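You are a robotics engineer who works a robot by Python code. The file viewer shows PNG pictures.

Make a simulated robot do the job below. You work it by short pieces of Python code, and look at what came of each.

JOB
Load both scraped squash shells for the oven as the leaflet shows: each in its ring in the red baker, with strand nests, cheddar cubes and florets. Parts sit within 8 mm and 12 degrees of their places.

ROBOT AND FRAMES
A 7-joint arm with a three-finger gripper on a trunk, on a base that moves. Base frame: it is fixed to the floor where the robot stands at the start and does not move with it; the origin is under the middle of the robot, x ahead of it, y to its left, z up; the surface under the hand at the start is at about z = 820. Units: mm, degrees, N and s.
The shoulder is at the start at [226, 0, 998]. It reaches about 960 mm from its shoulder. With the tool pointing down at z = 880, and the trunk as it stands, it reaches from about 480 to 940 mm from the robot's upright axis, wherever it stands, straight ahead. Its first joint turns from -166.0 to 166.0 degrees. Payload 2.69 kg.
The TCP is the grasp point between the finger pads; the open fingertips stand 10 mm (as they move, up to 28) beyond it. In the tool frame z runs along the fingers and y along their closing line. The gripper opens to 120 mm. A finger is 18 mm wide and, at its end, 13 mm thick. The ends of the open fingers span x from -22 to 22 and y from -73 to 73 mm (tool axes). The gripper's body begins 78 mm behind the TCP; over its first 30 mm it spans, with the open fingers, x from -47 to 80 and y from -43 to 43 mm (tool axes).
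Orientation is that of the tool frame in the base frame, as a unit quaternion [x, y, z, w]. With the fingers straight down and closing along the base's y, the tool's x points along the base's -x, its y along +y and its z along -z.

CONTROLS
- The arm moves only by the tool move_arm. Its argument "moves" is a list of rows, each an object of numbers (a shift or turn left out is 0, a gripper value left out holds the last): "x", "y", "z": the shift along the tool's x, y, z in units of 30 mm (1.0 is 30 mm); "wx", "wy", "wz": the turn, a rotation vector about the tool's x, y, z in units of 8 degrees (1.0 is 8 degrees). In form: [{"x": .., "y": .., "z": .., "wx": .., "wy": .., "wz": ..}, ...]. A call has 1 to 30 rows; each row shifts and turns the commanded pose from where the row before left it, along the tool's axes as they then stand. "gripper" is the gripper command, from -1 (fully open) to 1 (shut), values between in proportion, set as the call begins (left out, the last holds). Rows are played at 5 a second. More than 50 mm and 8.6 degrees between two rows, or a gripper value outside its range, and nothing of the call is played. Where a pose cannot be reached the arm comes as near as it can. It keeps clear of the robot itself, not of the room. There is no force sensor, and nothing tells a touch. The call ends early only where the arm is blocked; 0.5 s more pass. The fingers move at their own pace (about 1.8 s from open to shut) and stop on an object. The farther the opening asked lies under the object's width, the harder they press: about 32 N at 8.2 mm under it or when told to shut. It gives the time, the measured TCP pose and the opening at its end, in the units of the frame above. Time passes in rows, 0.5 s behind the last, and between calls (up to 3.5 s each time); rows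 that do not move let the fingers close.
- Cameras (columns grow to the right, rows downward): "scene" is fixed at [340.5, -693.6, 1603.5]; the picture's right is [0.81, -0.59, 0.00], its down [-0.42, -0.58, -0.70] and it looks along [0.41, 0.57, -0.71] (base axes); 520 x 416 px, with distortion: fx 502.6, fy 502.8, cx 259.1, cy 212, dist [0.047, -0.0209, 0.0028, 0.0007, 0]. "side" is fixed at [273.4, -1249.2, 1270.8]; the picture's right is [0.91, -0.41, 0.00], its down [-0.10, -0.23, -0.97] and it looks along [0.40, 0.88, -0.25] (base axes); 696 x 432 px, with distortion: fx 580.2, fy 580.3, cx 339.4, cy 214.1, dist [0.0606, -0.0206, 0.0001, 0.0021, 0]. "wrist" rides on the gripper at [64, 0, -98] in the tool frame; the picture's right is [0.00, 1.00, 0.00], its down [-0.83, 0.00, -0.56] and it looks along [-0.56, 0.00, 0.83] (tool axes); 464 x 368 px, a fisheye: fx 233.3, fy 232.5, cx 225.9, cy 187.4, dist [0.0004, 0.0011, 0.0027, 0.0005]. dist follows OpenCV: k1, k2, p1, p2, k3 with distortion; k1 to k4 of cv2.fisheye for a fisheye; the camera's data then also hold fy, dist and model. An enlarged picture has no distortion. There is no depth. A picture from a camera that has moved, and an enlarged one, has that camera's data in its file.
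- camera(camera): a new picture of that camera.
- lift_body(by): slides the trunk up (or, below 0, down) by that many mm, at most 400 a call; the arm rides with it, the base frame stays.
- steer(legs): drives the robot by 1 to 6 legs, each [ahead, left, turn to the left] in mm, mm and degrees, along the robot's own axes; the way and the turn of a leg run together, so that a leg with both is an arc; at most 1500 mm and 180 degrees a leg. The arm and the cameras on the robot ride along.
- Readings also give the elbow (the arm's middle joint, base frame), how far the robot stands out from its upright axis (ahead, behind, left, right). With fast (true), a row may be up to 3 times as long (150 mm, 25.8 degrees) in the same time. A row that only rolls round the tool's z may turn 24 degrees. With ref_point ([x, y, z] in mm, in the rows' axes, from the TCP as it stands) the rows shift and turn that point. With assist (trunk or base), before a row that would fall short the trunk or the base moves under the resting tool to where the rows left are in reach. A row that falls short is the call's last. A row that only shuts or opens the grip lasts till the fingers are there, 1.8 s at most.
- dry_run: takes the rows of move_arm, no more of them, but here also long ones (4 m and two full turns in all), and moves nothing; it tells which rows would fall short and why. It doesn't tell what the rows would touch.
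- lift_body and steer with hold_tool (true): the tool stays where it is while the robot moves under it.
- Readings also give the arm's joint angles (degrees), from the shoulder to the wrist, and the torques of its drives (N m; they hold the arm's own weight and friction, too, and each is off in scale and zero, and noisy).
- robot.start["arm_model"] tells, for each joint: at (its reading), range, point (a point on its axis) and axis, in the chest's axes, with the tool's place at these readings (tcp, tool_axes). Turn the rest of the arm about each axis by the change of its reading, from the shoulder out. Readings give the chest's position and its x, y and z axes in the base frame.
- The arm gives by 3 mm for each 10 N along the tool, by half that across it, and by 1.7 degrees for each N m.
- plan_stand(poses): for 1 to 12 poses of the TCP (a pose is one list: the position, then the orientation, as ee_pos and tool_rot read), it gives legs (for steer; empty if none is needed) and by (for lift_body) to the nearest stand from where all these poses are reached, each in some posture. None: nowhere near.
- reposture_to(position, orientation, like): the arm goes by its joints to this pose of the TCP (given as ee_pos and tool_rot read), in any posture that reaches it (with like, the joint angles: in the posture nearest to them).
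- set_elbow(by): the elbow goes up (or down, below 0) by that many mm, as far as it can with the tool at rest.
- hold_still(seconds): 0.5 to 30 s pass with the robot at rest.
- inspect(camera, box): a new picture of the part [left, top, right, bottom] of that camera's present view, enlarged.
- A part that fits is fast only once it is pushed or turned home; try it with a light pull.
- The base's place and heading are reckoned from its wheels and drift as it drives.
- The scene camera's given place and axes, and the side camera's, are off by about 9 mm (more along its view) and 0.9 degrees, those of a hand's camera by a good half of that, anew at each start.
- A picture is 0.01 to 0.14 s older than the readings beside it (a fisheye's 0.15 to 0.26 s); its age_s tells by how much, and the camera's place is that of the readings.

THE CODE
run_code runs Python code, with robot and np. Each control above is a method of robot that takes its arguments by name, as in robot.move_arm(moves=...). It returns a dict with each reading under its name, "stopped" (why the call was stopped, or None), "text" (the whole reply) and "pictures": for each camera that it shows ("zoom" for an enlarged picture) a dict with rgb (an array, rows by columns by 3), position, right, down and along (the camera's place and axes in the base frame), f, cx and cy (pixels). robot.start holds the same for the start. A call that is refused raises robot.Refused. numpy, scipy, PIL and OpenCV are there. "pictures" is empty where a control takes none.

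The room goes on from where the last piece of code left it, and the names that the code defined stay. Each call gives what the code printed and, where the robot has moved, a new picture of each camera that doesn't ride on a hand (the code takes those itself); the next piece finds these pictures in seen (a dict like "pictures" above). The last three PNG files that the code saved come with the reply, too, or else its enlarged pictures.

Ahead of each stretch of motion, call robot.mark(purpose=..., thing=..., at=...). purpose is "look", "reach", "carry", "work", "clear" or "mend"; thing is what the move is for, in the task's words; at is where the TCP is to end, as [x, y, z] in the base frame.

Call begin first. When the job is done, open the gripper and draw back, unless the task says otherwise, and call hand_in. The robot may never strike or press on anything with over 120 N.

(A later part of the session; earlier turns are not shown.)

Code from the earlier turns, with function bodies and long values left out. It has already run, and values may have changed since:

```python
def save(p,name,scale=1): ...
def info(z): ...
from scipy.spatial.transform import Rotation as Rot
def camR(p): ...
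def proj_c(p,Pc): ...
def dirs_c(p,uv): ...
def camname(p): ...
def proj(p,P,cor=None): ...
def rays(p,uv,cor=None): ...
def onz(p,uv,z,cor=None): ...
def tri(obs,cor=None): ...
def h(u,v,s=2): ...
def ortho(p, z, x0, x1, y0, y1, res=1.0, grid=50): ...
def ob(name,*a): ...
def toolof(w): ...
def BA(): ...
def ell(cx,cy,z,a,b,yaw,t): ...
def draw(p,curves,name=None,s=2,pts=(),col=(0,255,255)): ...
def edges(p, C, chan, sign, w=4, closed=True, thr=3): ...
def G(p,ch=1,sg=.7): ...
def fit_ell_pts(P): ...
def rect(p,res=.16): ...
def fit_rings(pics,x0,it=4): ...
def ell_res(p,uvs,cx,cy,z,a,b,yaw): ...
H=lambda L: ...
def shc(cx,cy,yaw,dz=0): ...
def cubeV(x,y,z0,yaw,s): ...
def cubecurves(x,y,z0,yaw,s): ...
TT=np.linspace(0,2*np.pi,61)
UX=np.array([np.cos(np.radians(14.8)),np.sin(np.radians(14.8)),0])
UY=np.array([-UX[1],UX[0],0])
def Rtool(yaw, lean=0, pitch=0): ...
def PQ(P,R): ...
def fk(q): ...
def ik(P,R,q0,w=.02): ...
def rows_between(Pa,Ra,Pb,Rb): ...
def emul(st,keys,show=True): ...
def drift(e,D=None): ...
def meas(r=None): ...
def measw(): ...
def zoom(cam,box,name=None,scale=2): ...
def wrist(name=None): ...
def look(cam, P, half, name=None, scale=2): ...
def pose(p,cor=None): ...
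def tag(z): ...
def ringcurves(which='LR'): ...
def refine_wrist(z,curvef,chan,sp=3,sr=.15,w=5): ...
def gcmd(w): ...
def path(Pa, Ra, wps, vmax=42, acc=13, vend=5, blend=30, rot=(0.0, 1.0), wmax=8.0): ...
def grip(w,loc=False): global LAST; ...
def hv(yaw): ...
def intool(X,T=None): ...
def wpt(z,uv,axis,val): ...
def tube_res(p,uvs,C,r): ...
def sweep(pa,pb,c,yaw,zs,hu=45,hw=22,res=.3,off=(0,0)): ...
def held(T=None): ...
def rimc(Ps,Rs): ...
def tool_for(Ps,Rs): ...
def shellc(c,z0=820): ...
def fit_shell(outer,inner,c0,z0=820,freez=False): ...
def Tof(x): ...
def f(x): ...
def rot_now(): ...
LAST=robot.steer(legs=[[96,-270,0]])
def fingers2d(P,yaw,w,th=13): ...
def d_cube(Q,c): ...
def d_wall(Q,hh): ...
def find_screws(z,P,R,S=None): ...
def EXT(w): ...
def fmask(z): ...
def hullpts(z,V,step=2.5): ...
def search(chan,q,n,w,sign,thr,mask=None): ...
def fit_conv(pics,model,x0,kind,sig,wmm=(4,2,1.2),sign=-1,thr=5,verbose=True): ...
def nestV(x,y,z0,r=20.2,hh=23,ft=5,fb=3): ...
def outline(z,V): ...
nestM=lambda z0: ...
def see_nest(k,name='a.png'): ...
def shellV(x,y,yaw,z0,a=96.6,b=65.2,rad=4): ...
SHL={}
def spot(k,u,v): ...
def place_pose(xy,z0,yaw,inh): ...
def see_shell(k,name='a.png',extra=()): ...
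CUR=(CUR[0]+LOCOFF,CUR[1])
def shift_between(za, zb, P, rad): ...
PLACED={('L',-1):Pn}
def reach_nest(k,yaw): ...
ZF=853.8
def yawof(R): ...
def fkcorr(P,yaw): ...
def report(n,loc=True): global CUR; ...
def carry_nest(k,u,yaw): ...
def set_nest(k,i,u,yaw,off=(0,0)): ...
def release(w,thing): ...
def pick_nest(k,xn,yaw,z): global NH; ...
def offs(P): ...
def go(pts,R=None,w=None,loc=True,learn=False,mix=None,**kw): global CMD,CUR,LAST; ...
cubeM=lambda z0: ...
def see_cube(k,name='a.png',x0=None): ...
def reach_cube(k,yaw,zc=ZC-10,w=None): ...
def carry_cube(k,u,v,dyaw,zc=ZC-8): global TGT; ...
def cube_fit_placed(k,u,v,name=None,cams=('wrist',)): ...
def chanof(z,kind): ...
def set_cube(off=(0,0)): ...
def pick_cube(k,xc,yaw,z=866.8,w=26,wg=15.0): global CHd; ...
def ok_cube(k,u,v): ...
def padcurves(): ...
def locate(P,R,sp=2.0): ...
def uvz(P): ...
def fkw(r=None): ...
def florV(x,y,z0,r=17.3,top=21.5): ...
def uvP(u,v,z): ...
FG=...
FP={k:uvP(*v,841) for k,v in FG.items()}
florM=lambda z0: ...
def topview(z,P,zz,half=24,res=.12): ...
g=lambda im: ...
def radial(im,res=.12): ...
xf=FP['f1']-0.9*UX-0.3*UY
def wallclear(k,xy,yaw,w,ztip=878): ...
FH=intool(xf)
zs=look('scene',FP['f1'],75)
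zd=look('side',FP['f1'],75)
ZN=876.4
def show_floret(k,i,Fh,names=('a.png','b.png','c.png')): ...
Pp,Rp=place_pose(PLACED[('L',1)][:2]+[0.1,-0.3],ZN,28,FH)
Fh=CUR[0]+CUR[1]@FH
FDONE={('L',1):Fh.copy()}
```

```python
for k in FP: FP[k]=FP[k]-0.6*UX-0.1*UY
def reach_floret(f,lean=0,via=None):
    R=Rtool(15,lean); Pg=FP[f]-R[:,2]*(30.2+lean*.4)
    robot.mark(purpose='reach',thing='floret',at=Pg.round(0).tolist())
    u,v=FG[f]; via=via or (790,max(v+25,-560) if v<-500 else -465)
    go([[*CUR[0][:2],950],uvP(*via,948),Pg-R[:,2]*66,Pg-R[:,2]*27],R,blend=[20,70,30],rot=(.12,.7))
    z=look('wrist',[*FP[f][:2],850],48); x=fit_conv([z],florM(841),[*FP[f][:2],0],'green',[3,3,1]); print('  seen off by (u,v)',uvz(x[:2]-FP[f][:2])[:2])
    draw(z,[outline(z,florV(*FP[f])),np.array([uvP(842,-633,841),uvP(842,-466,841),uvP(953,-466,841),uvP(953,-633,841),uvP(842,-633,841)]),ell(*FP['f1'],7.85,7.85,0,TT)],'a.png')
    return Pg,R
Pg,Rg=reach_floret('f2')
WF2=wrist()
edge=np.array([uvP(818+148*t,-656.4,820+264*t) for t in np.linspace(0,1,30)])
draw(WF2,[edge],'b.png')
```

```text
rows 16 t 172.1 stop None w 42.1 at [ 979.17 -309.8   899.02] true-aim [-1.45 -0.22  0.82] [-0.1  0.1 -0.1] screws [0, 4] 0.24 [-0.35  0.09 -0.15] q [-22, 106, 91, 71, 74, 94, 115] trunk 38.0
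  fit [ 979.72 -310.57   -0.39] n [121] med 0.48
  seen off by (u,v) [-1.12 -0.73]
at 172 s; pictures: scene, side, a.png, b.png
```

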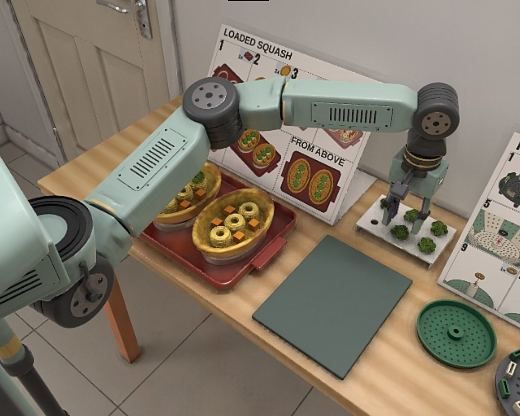

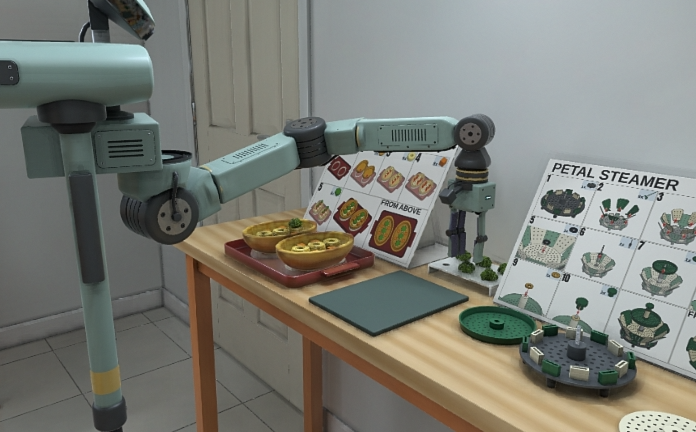

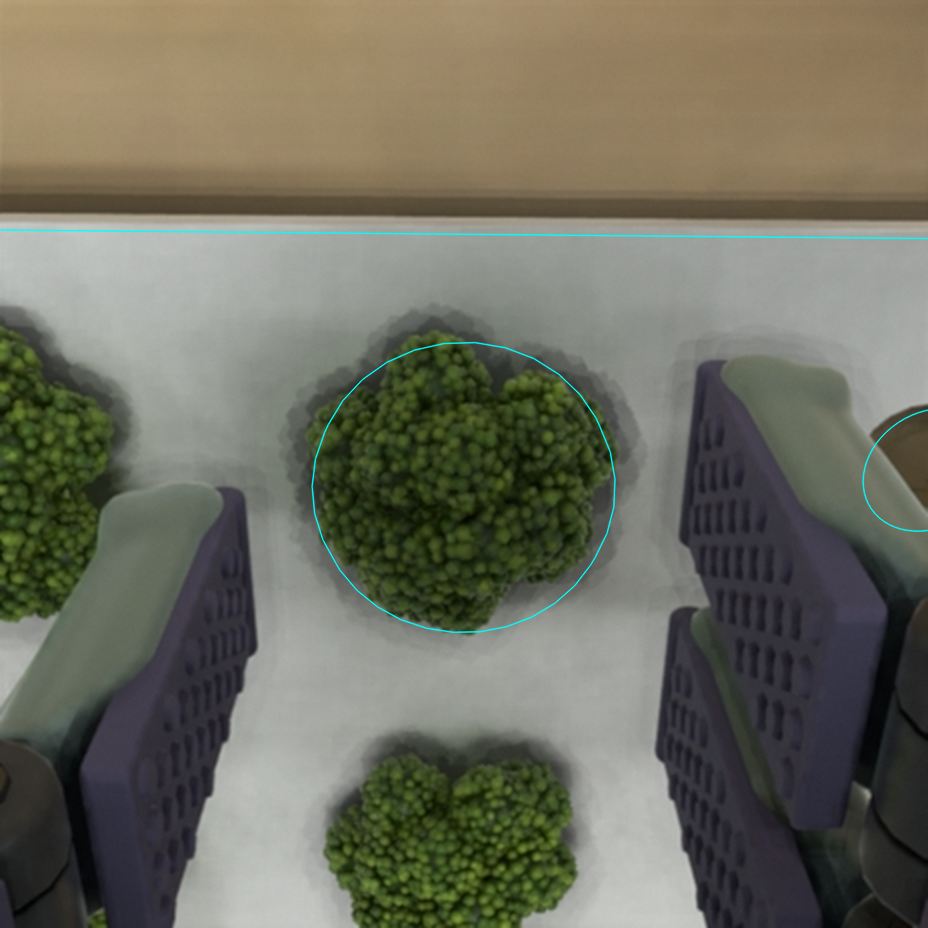

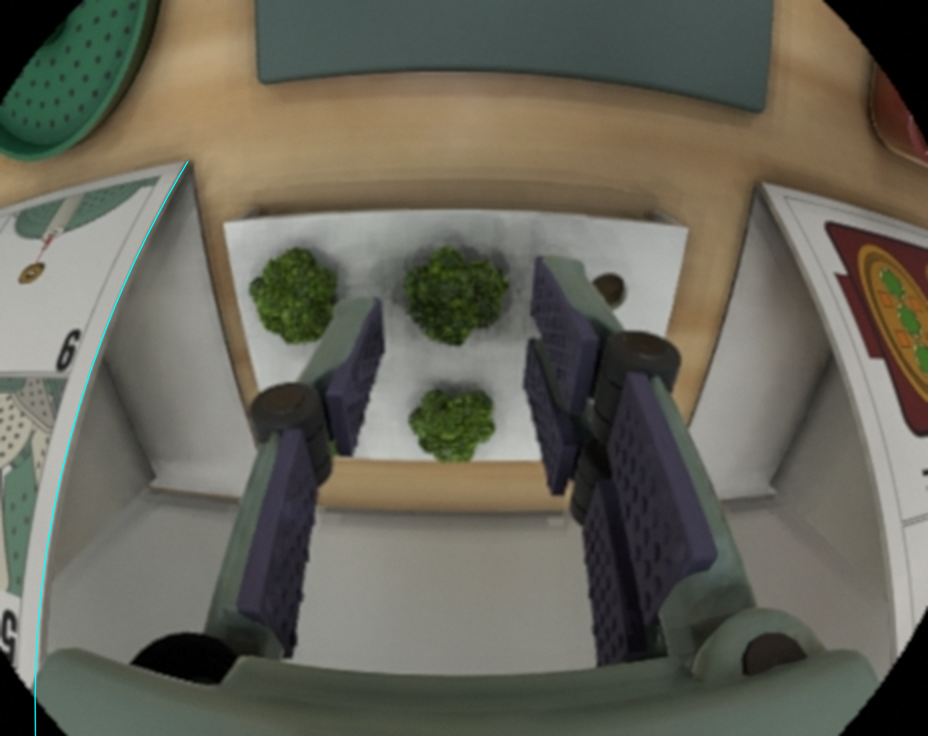

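```python
def pick_floret(f,Pg,R,d=(0,0)):
    global FH,RGR,xf
    dd=d[0]*UX+d[1]*UY; xf=FP[f]+dd
    go([Pg+dd+[0,0,.1]],R,learn=True,acc=8,vend=3)
    assert abs(CUR[0][2]-Pg[2])<1.6 and np.linalg.norm((CUR[0]-Pg-dd)[:2])<2
    grip(30.5,loc=True); FH=intool(xf); FH[1]=FH[1]*.4; RGR=CUR[1].copy(); print('crown base in tool',FH)
    z=look('side',[*xf[:2],855],75); draw(z,padcurves(),'a.png')
    z=look('wrist',[*xf[:2],850],48); draw(z,[outline(z,florV(*xf))],'b.png')
pick_floret('f2',Pg,Rg,(-.6,-.3))
```

```text
rows 4 t 173.1 stop None w 42.1 at [ 980.06 -309.34  870.74] true-aim [-0.05  0.68 -0.56] [-0.2  0.  -0. ] screws [0, 4] 0.26 [-0.23  0.06  0.12] q [-22, 104, 92, 73, 76, 92, 114] trunk 38.0
rows 1 t 174.2 stop None w 35.6 at [ 980.63 -309.41  870.84] true-aim [ 0.57 -0.07  0.11] [0. 0. 0.] screws [0, 4] 0.26 [-0.08 -0.   -0.07] q [-22, 104, 92, 72, 76, 92, 115] trunk 38.0
crown base in tool [ 0.61 -0.15 29.85]
at 174 s; pictures: scene, side, a.png, b.png
```

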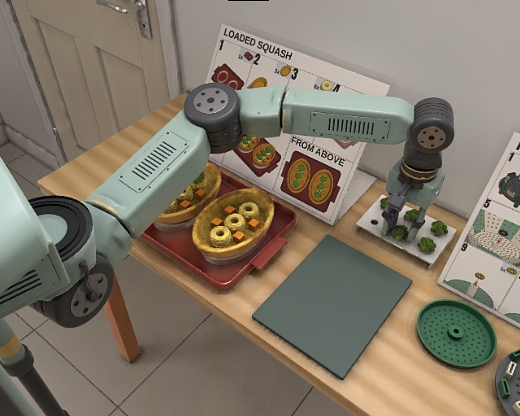

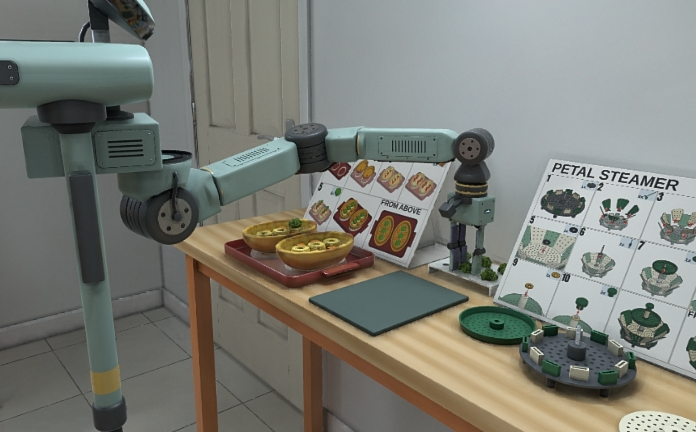

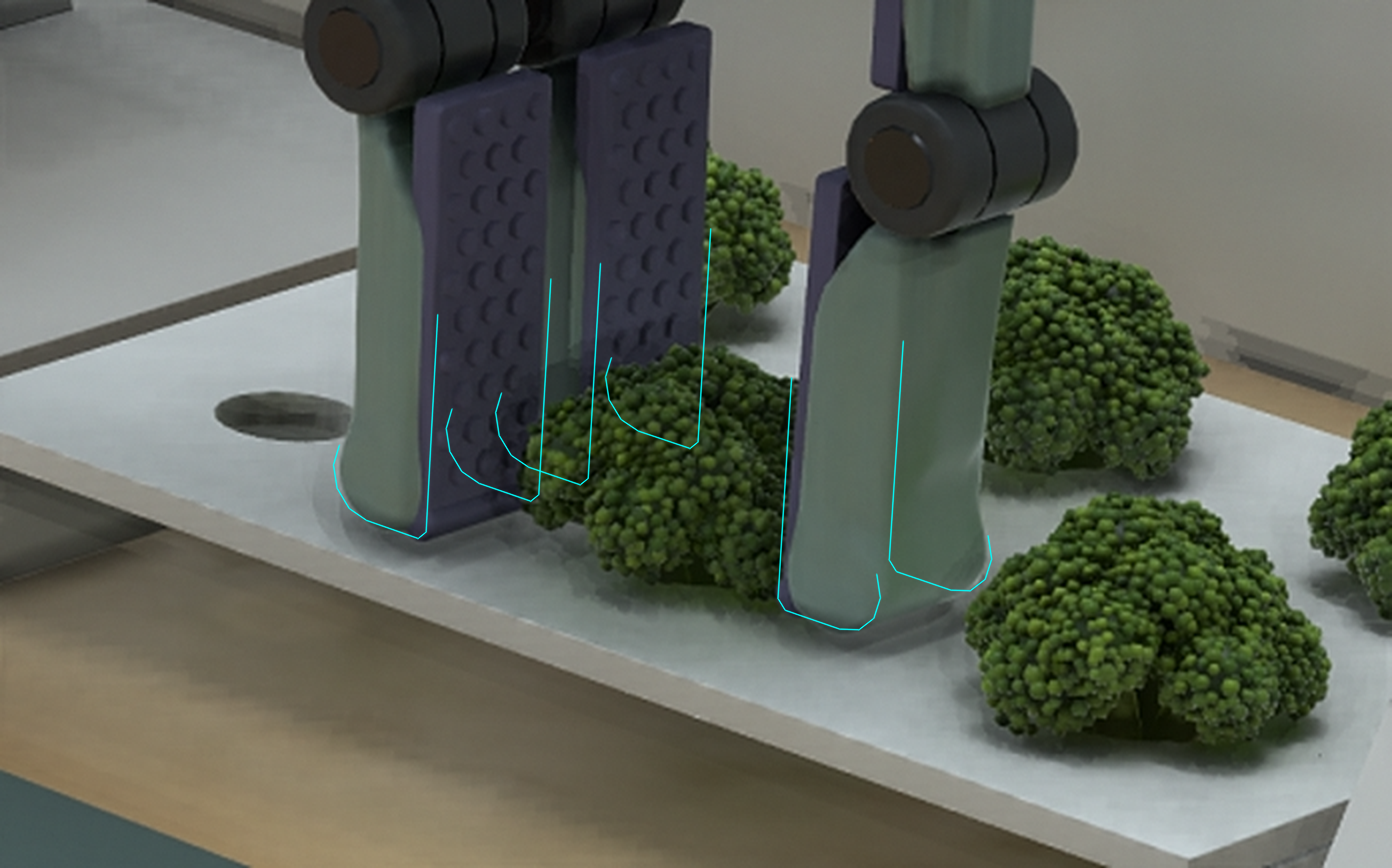

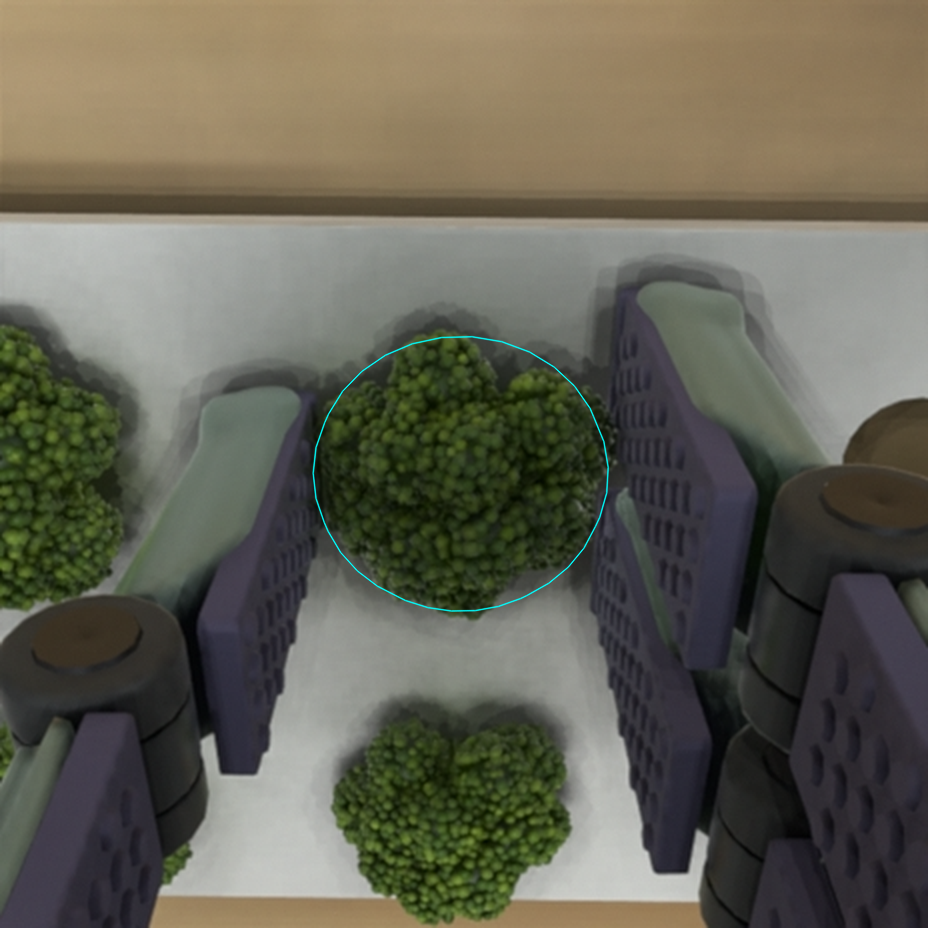

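```python
ZN=876.2
NAME={-1:'near',0:'middle',1:'far'}
def floret_pose(k,i,off=(0,0)):
    dy=SHL[k][2]+i*15-yawof(RGR); R=Rot.from_euler('z',dy,degrees=True).as_matrix()@RGR
    return np.array([*(PLACED[(k,i)][:2]+off),ZN])-R@FH,R
def over_pics(k,i):
    Fh=CUR[0]+CUR[1]@FH; N=PLACED[(k,i)]; print('crown base',Fh,'minus nest',Fh[:2]-N[:2])
    for cam,nm,hf in (('side','a.png',75),('scene','b.png',75),('wrist','c.png',55)):
        z=look(cam,Fh-[0,0,15 if cam!='wrist' else 0],hf)
        draw(z,[outline(z,florV(*Fh)),ell(*Fh[:2],Fh[2]-15,5,5,0,TT),ell(*N[:2],875.5,7.25,7.25,0,TT),outline(z,nestM(ZF)([*N[:2],0]))],nm)
def carry_floret(f,k,i,via=None):
    Pp,Rp=floret_pose(k,i); u,v=FG[f]; via=via or (790,max(v+25,-560) if v<-500 else -455)
    robot.mark(purpose='carry',thing='floret onto the %s nest of the %s squash shell'%(NAME[i],{'L':'left','R':'right'}[k]),at=Pp.round(0).tolist())
    go([CUR[0]-CUR[1][:,2]*80,uvP(*via,958),[*Pp[:2],958],Pp+[0,0,26]],Rp,blend=[38,70,20],rot=(.3,.9))
    over_pics(k,i)
carry_floret('f2','L',-1)
```

```text
rows 17 t 178.1 stop None w 35.6 at [644.6   21.78 933.  ] true-aim [ 1.6  -0.27  0.96] [0.2 0.  0.1] screws [4, 4] 0.23 [-0.49 -0.13 -1.21] q [-104, 103, 64, 133, 62, 99, 148] trunk 38.0
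crown base [643.93  21.68 903.16] minus nest [ 1.6  -0.15]
at 178 s; pictures: scene, side, a.png, b.png, c.png
```

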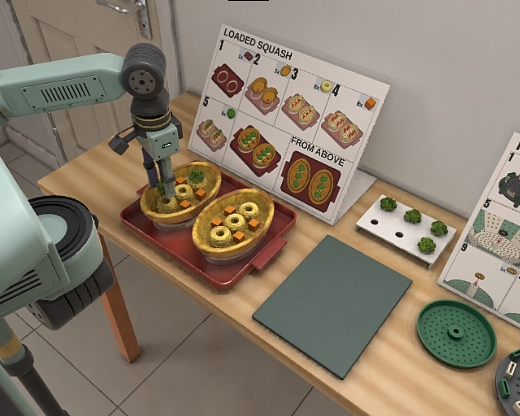

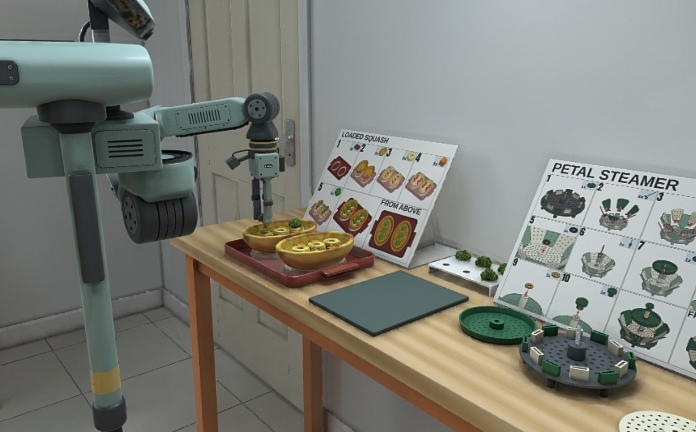

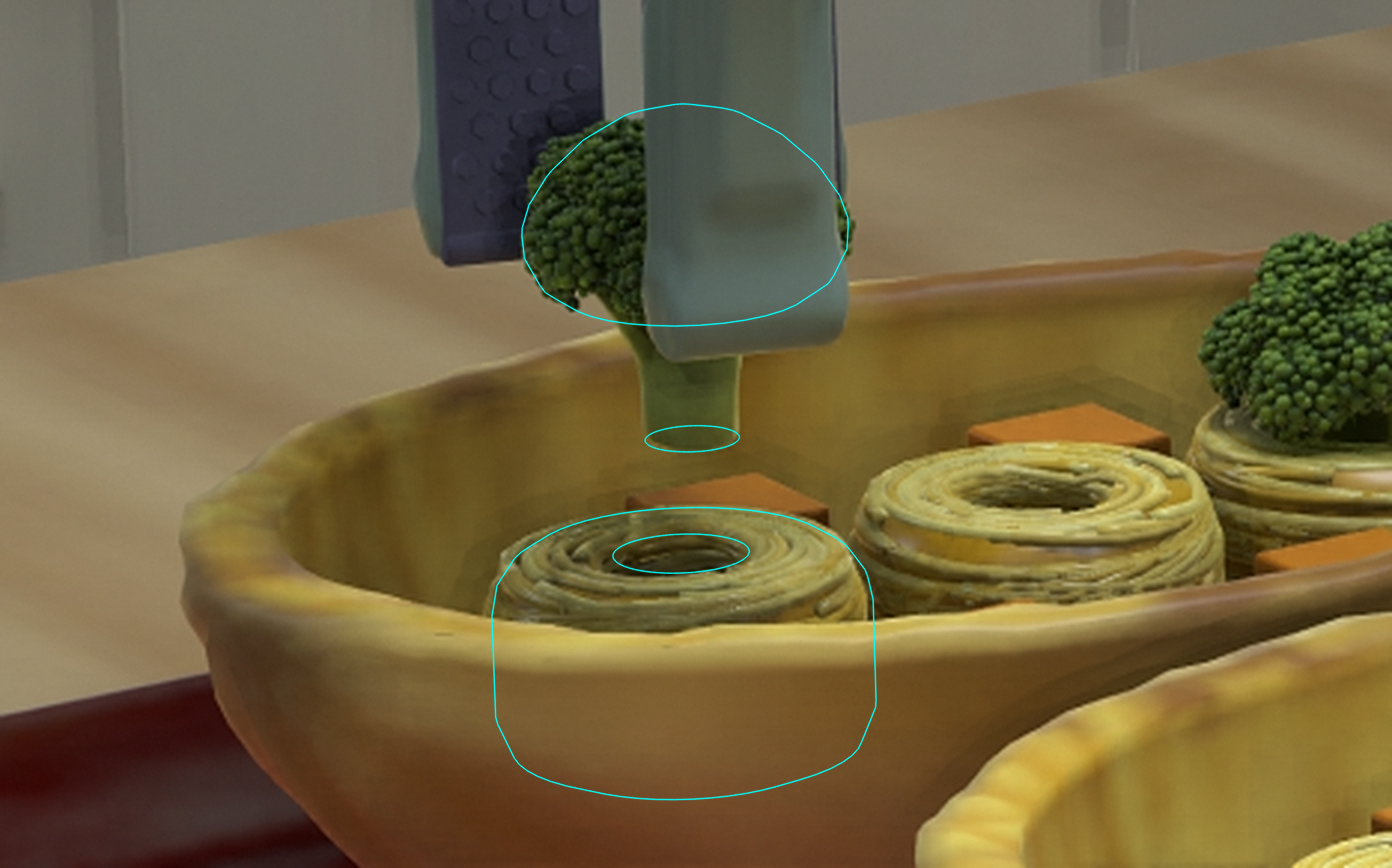

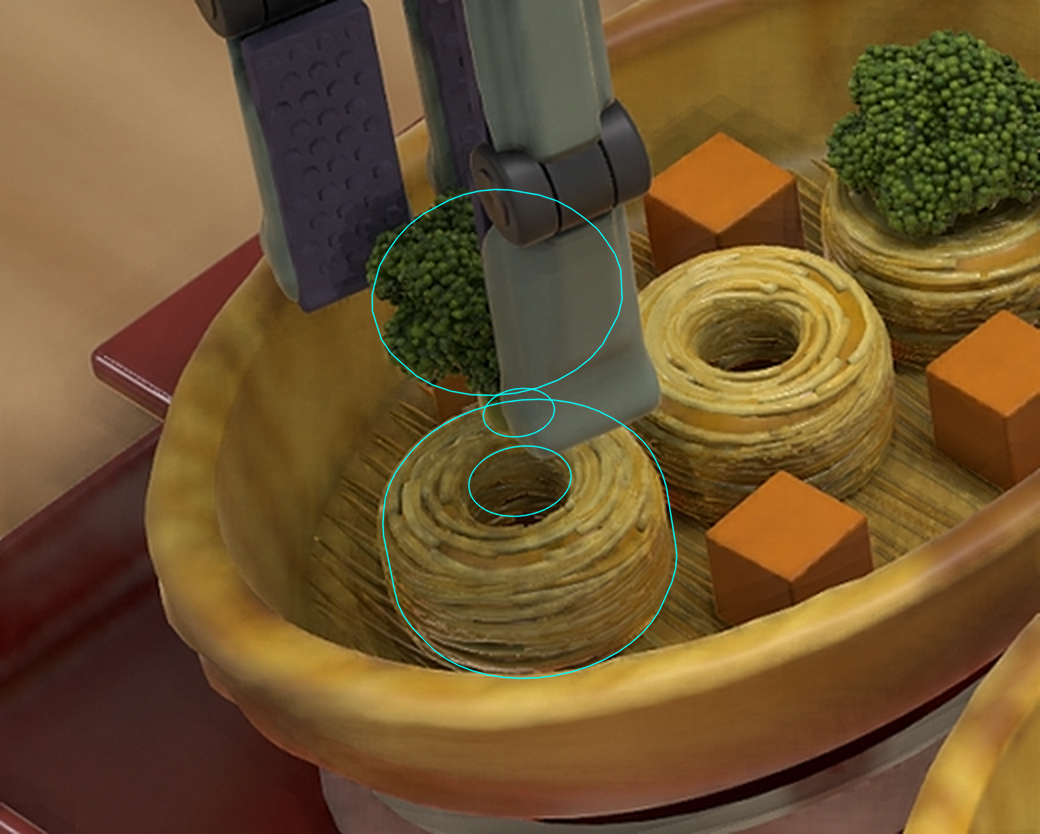

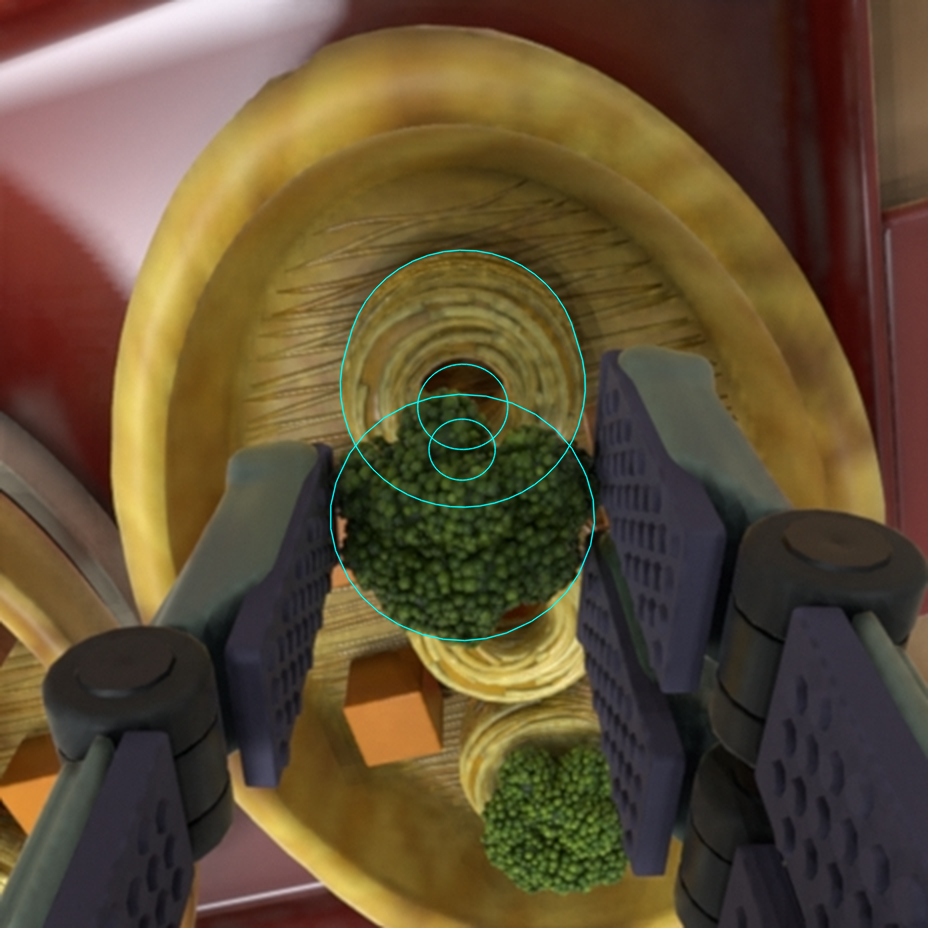

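```python
def set_floret(k,i,off=(0,0)):
    global Fh
    Pp,Rp=floret_pose(k,i,np.array(off)); go([Pp+[0,0,.15]],Rp,acc=6,vend=2,learn=True,mix=.8)
    Fh=CUR[0]+CUR[1]@FH; print('crown base',Fh,'minus nest',Fh[:2]-PLACED[(k,i)][:2]-off); FDONE[(k,i)]=Fh.copy()
    ok=abs(Fh[2]-ZN)<1.5 and np.linalg.norm(Fh[:2]-PLACED[(k,i)][:2]-off)<1.8 and LAST['grip_width']>34
    if ok: release(42.5,'floret')
    show_floret(k,i,Fh); return ok
print(set_floret('L',-1,(-.7,0)))
```

```text
rows 4 t 179.0 stop None w 35.6 at [642.91  22.53 905.71] true-aim [ 0.61  0.48 -0.49] [ 0.1 -0.   0.2] screws [4, 4] 0.18 [ 0.16  0.18 -0.05] q [-105, 102, 67, 135, 65, 97, 148] trunk 38.0
crown base [642.25  22.38 875.86] minus nest [0.62 0.55]
rows 1 t 179.6 stop None w 42.2 at [642.76  22.47 904.66] true-aim [-0.15 -0.06 -1.05] [-0.  -0.1 -0. ] screws [4, 4] 0.17 [-0.11  0.07  0.42] q [-105, 102, 67, 135, 66, 97, 148] trunk 38.0
True
at 180 s; pictures: scene, side, a.png, b.png, c.png
```

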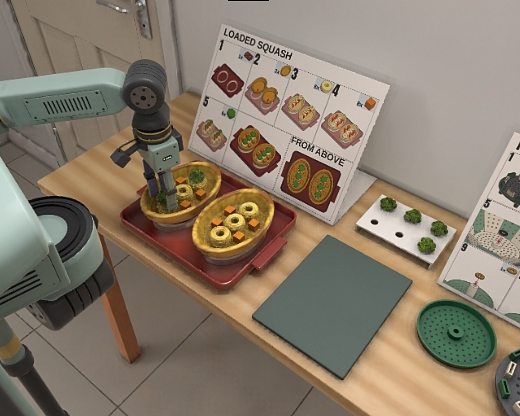

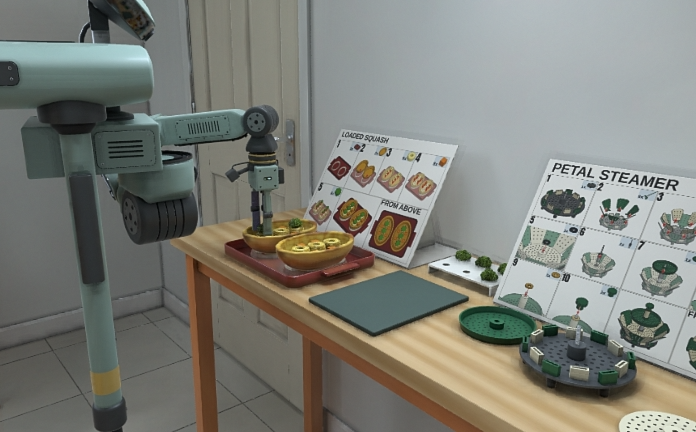

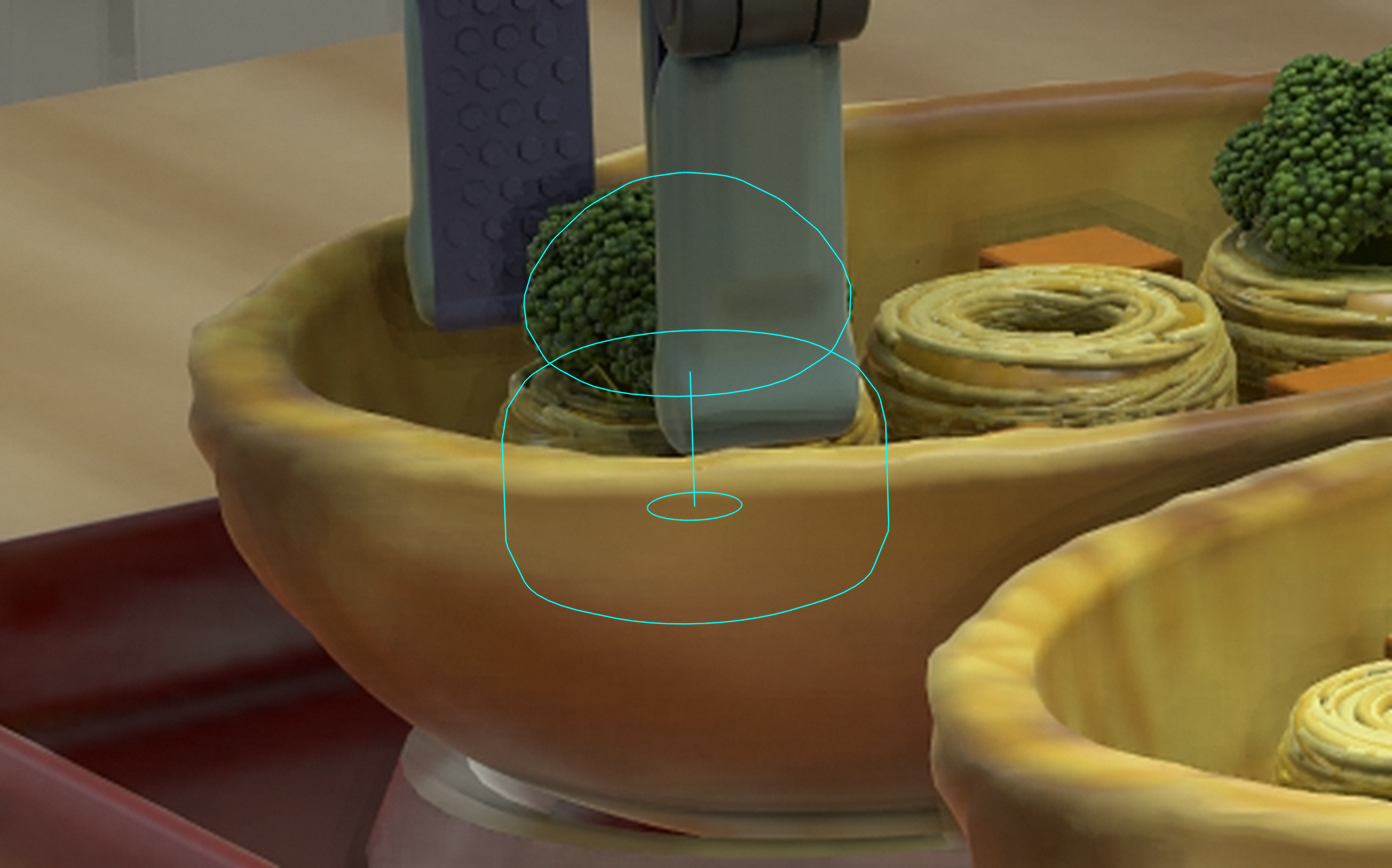

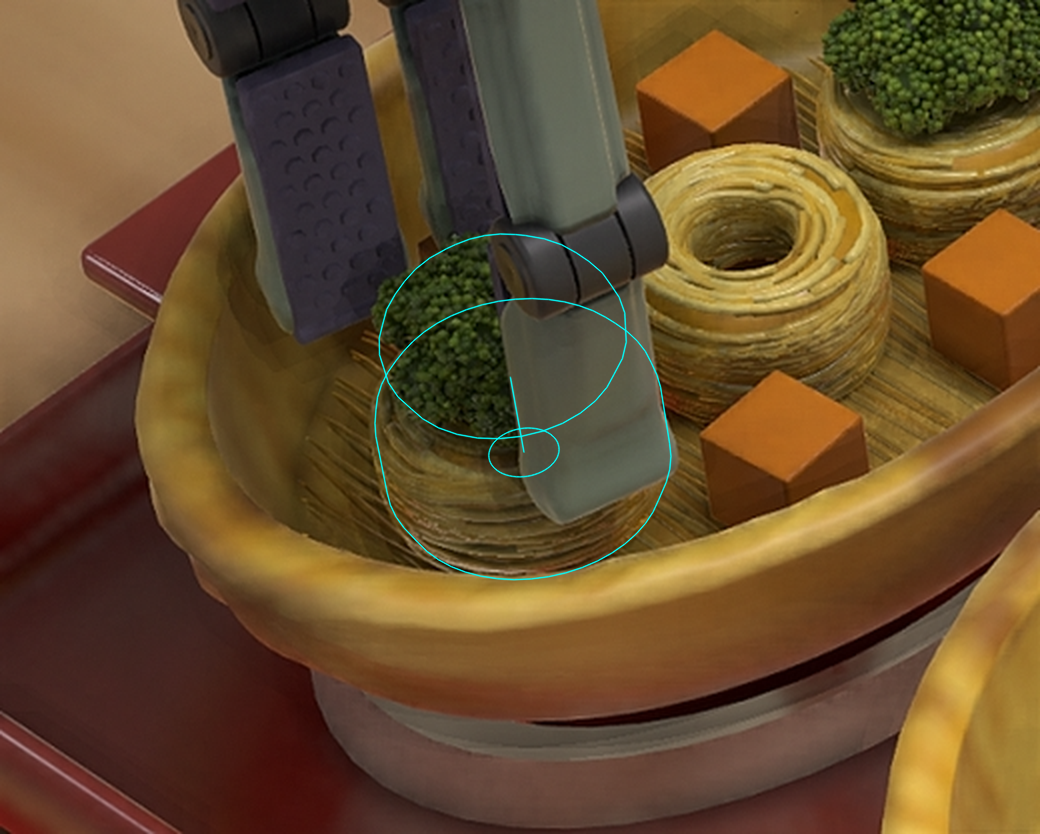

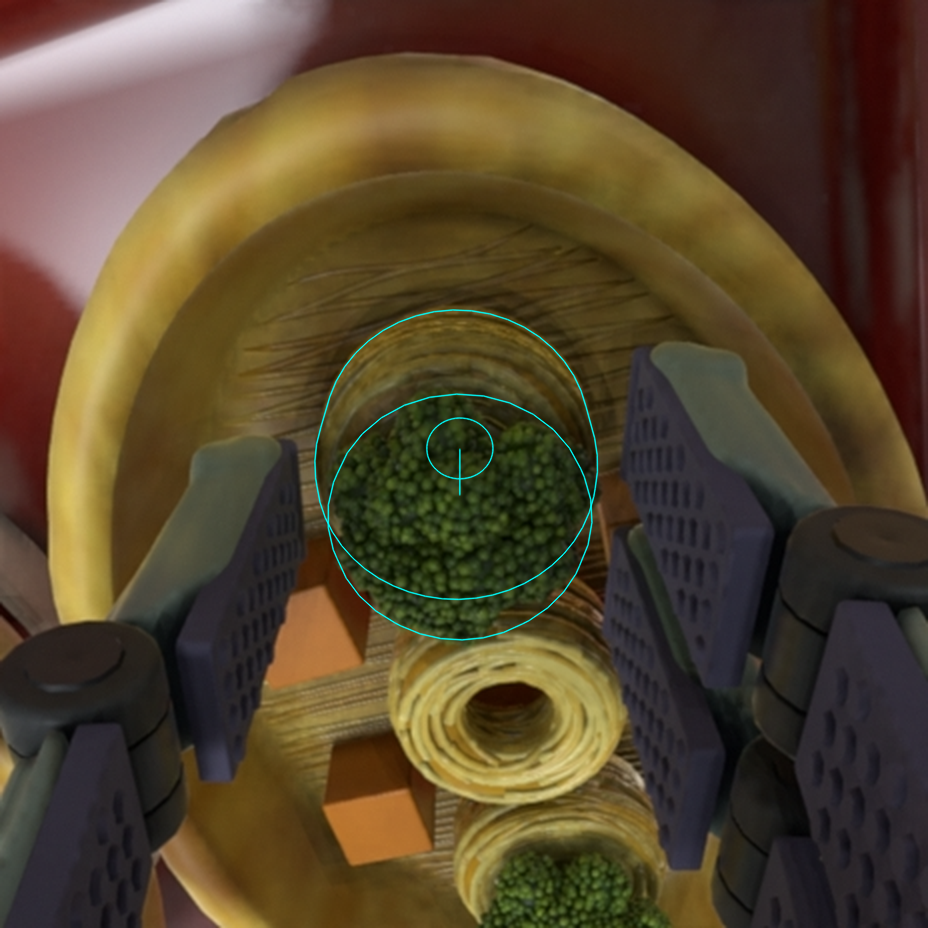

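```python
ZN=876.7
Pg,Rg=reach_floret('f4',via=(800,-485))
z=look('scene',[*SHL['L'][:2],880],110,'b.png')
```

```text
rows 17 t 183.4 stop None w 42.2 at [1019.64 -240.96  898.57] true-aim [-0.6   0.53  0.37] [-0.1  0.1 -0.1] screws [4, 4] 0.34 [ 0.01 -0.41  0.65] q [-24, 106, 93, 62, 74, 95, 126] trunk 38.0
  fit [1018.69 -239.45   -0.56] n [127] med 0.4
  seen off by (u,v) [-0.98  2.37]
at 183 s; pictures: scene, side, a.png, b.png
```

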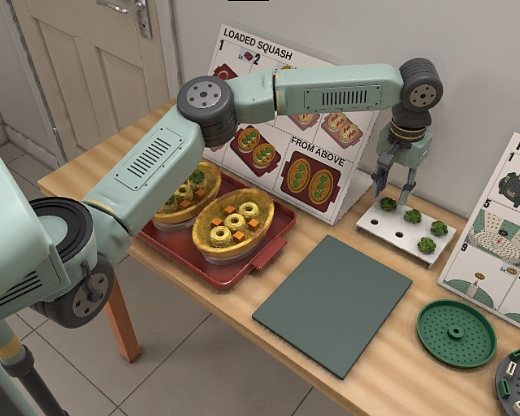

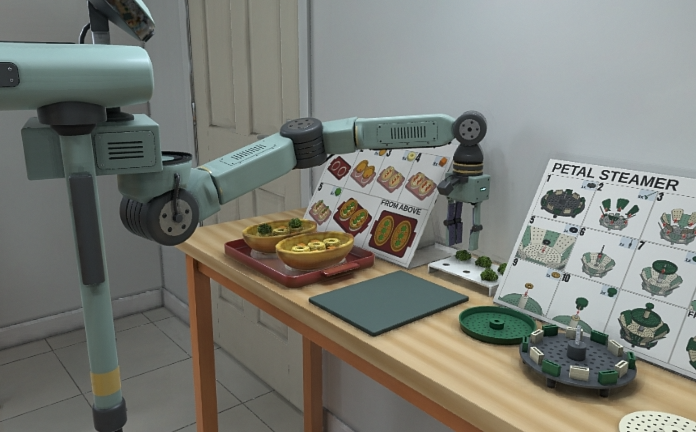

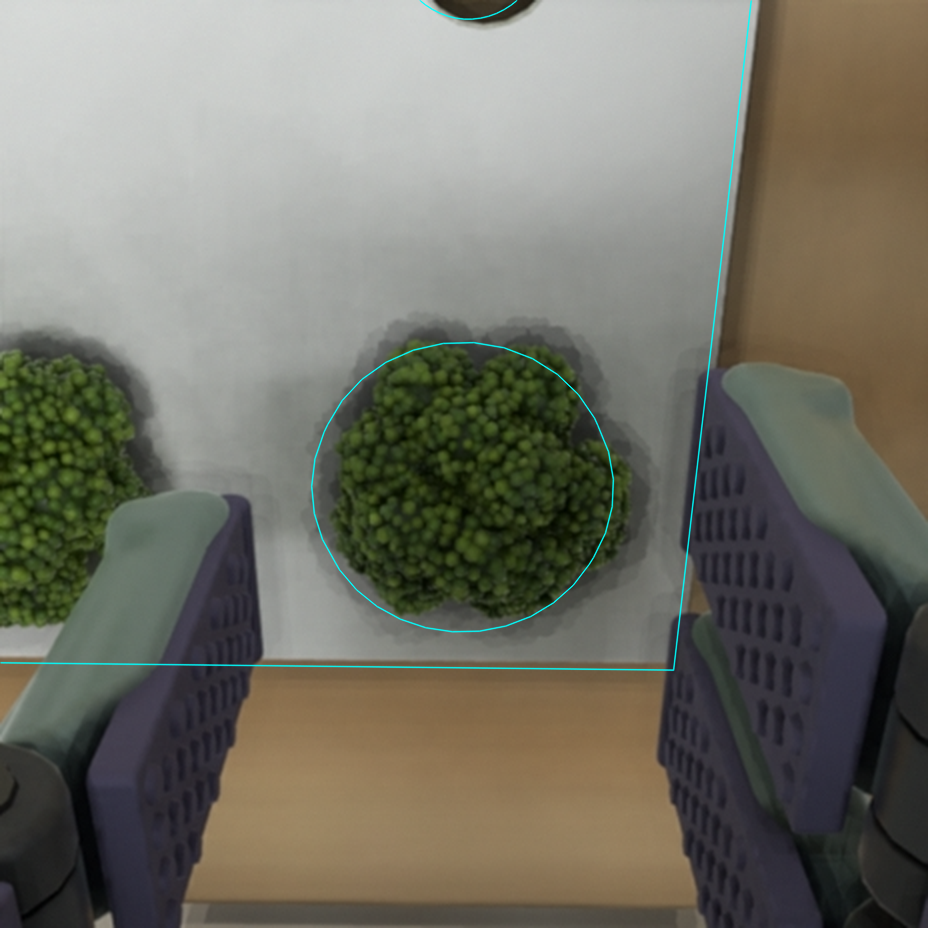

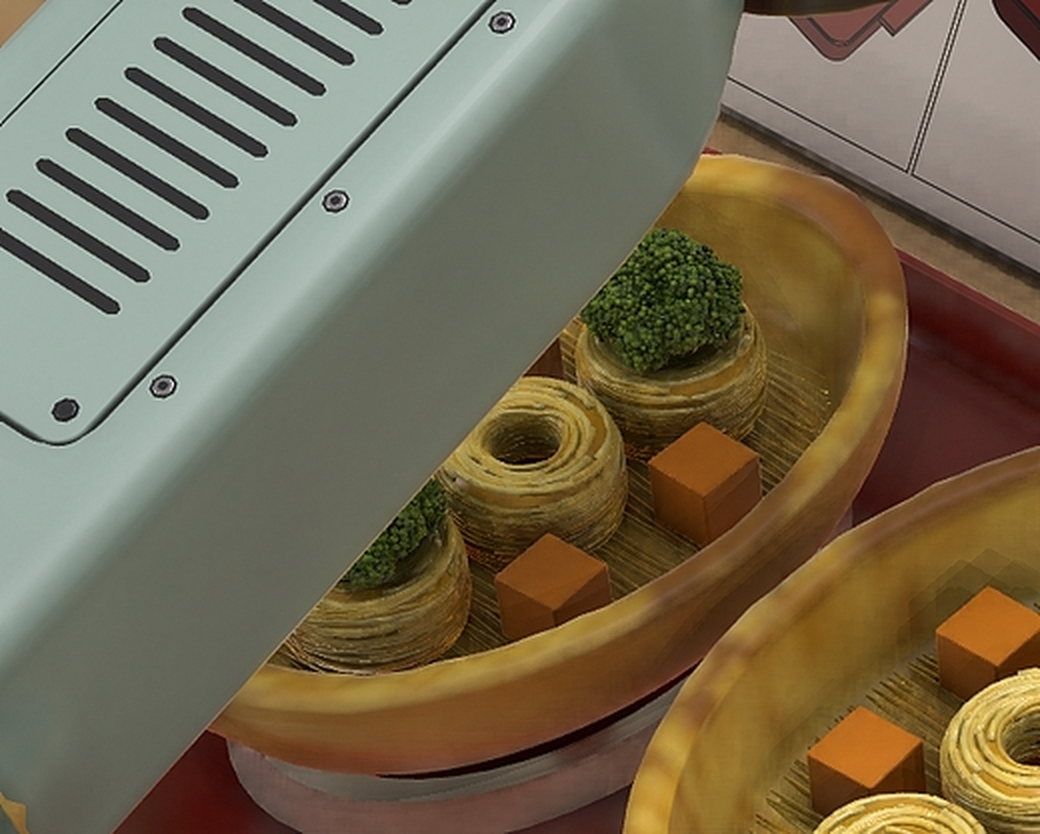

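```python
pick_floret('f4',Pg,Rg,(-.4,1.4))
```

```text
rows 4 t 184.5 stop None w 42.2 at [1019.81 -240.98  871.54] true-aim [ 0.32 -0.73  0.24] [-0.2  0.  -0.1] screws [4, 4] 0.35 [-0.06 -0.16  0.25] q [-25, 104, 94, 64, 75, 92, 126] trunk 38.0
rows 1 t 185.3 stop None w 35.8 at [1019.85 -240.95  871.63] true-aim [0.04 0.03 0.09] [-0. -0.  0.] screws [4, 4] 0.36 [ 0.01 -0.02  0.17] q [-25, 104, 94, 64, 75, 92, 126] trunk 38.0
crown base in tool [ 0.15  0.37 30.63]
at 185 s; pictures: scene, side, a.png, b.png
```

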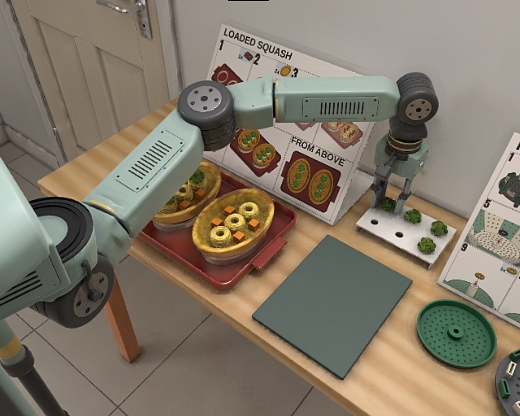

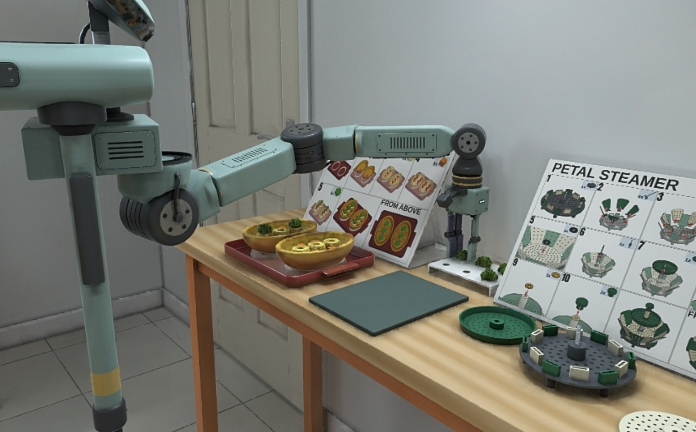

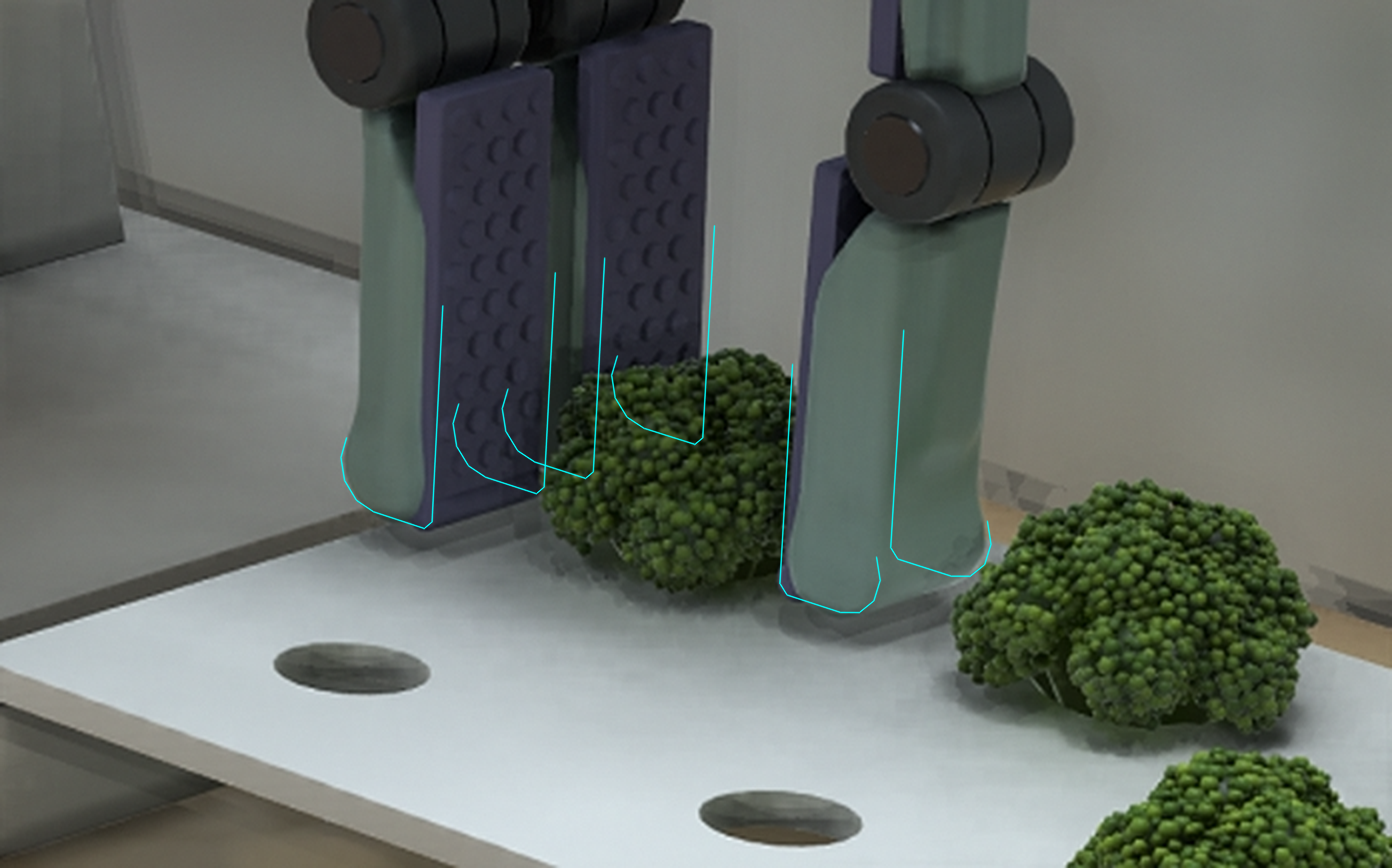

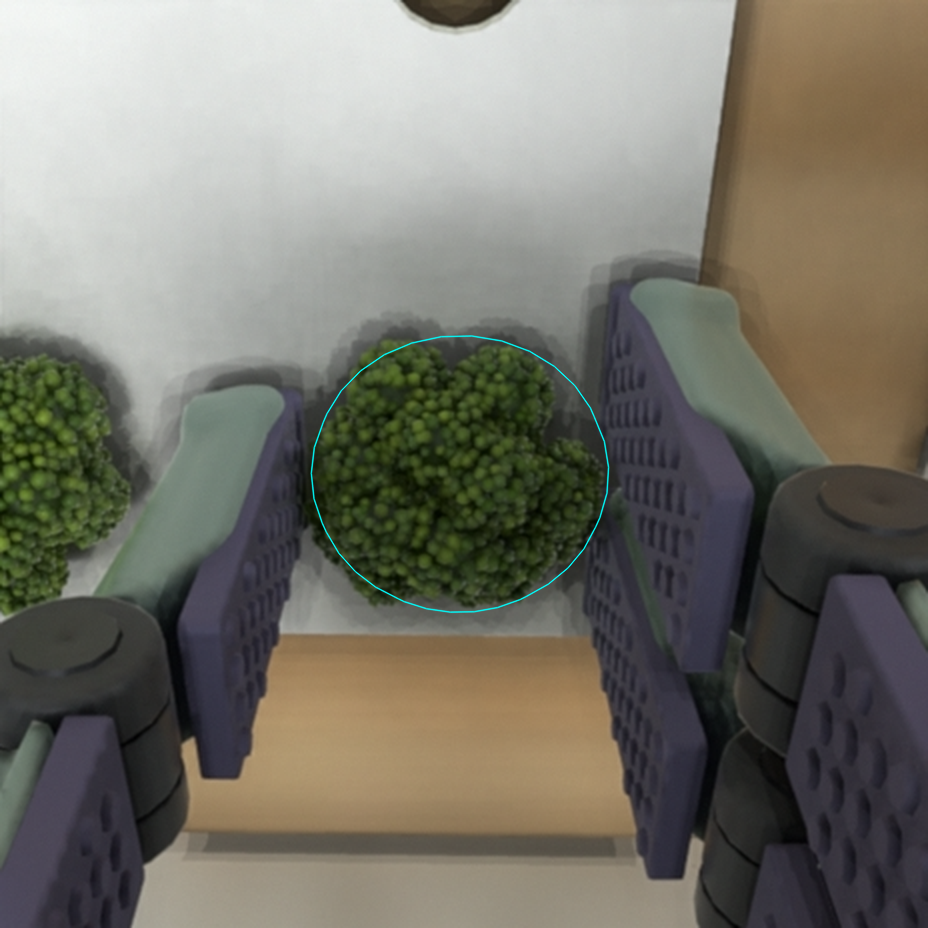

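```python
FH[1]=0; carry_floret('f4','L',0,via=(795,-480))
```

```text
rows 17 t 189.1 stop None w 35.8 at [684.97  30.93 932.42] true-aim [ 0.34  0.69 -0.91] [ 0.1 -0.2 -0.1] screws [4, 4] 0.21 [ 0.21  0.   -0.19] q [-98, 103, 67, 127, 66, 100, 134] trunk 38.0
crown base [684.96  30.79 901.79] minus nest [0.46 0.72]
at 189 s; pictures: scene, side, a.png, b.png, c.png
```

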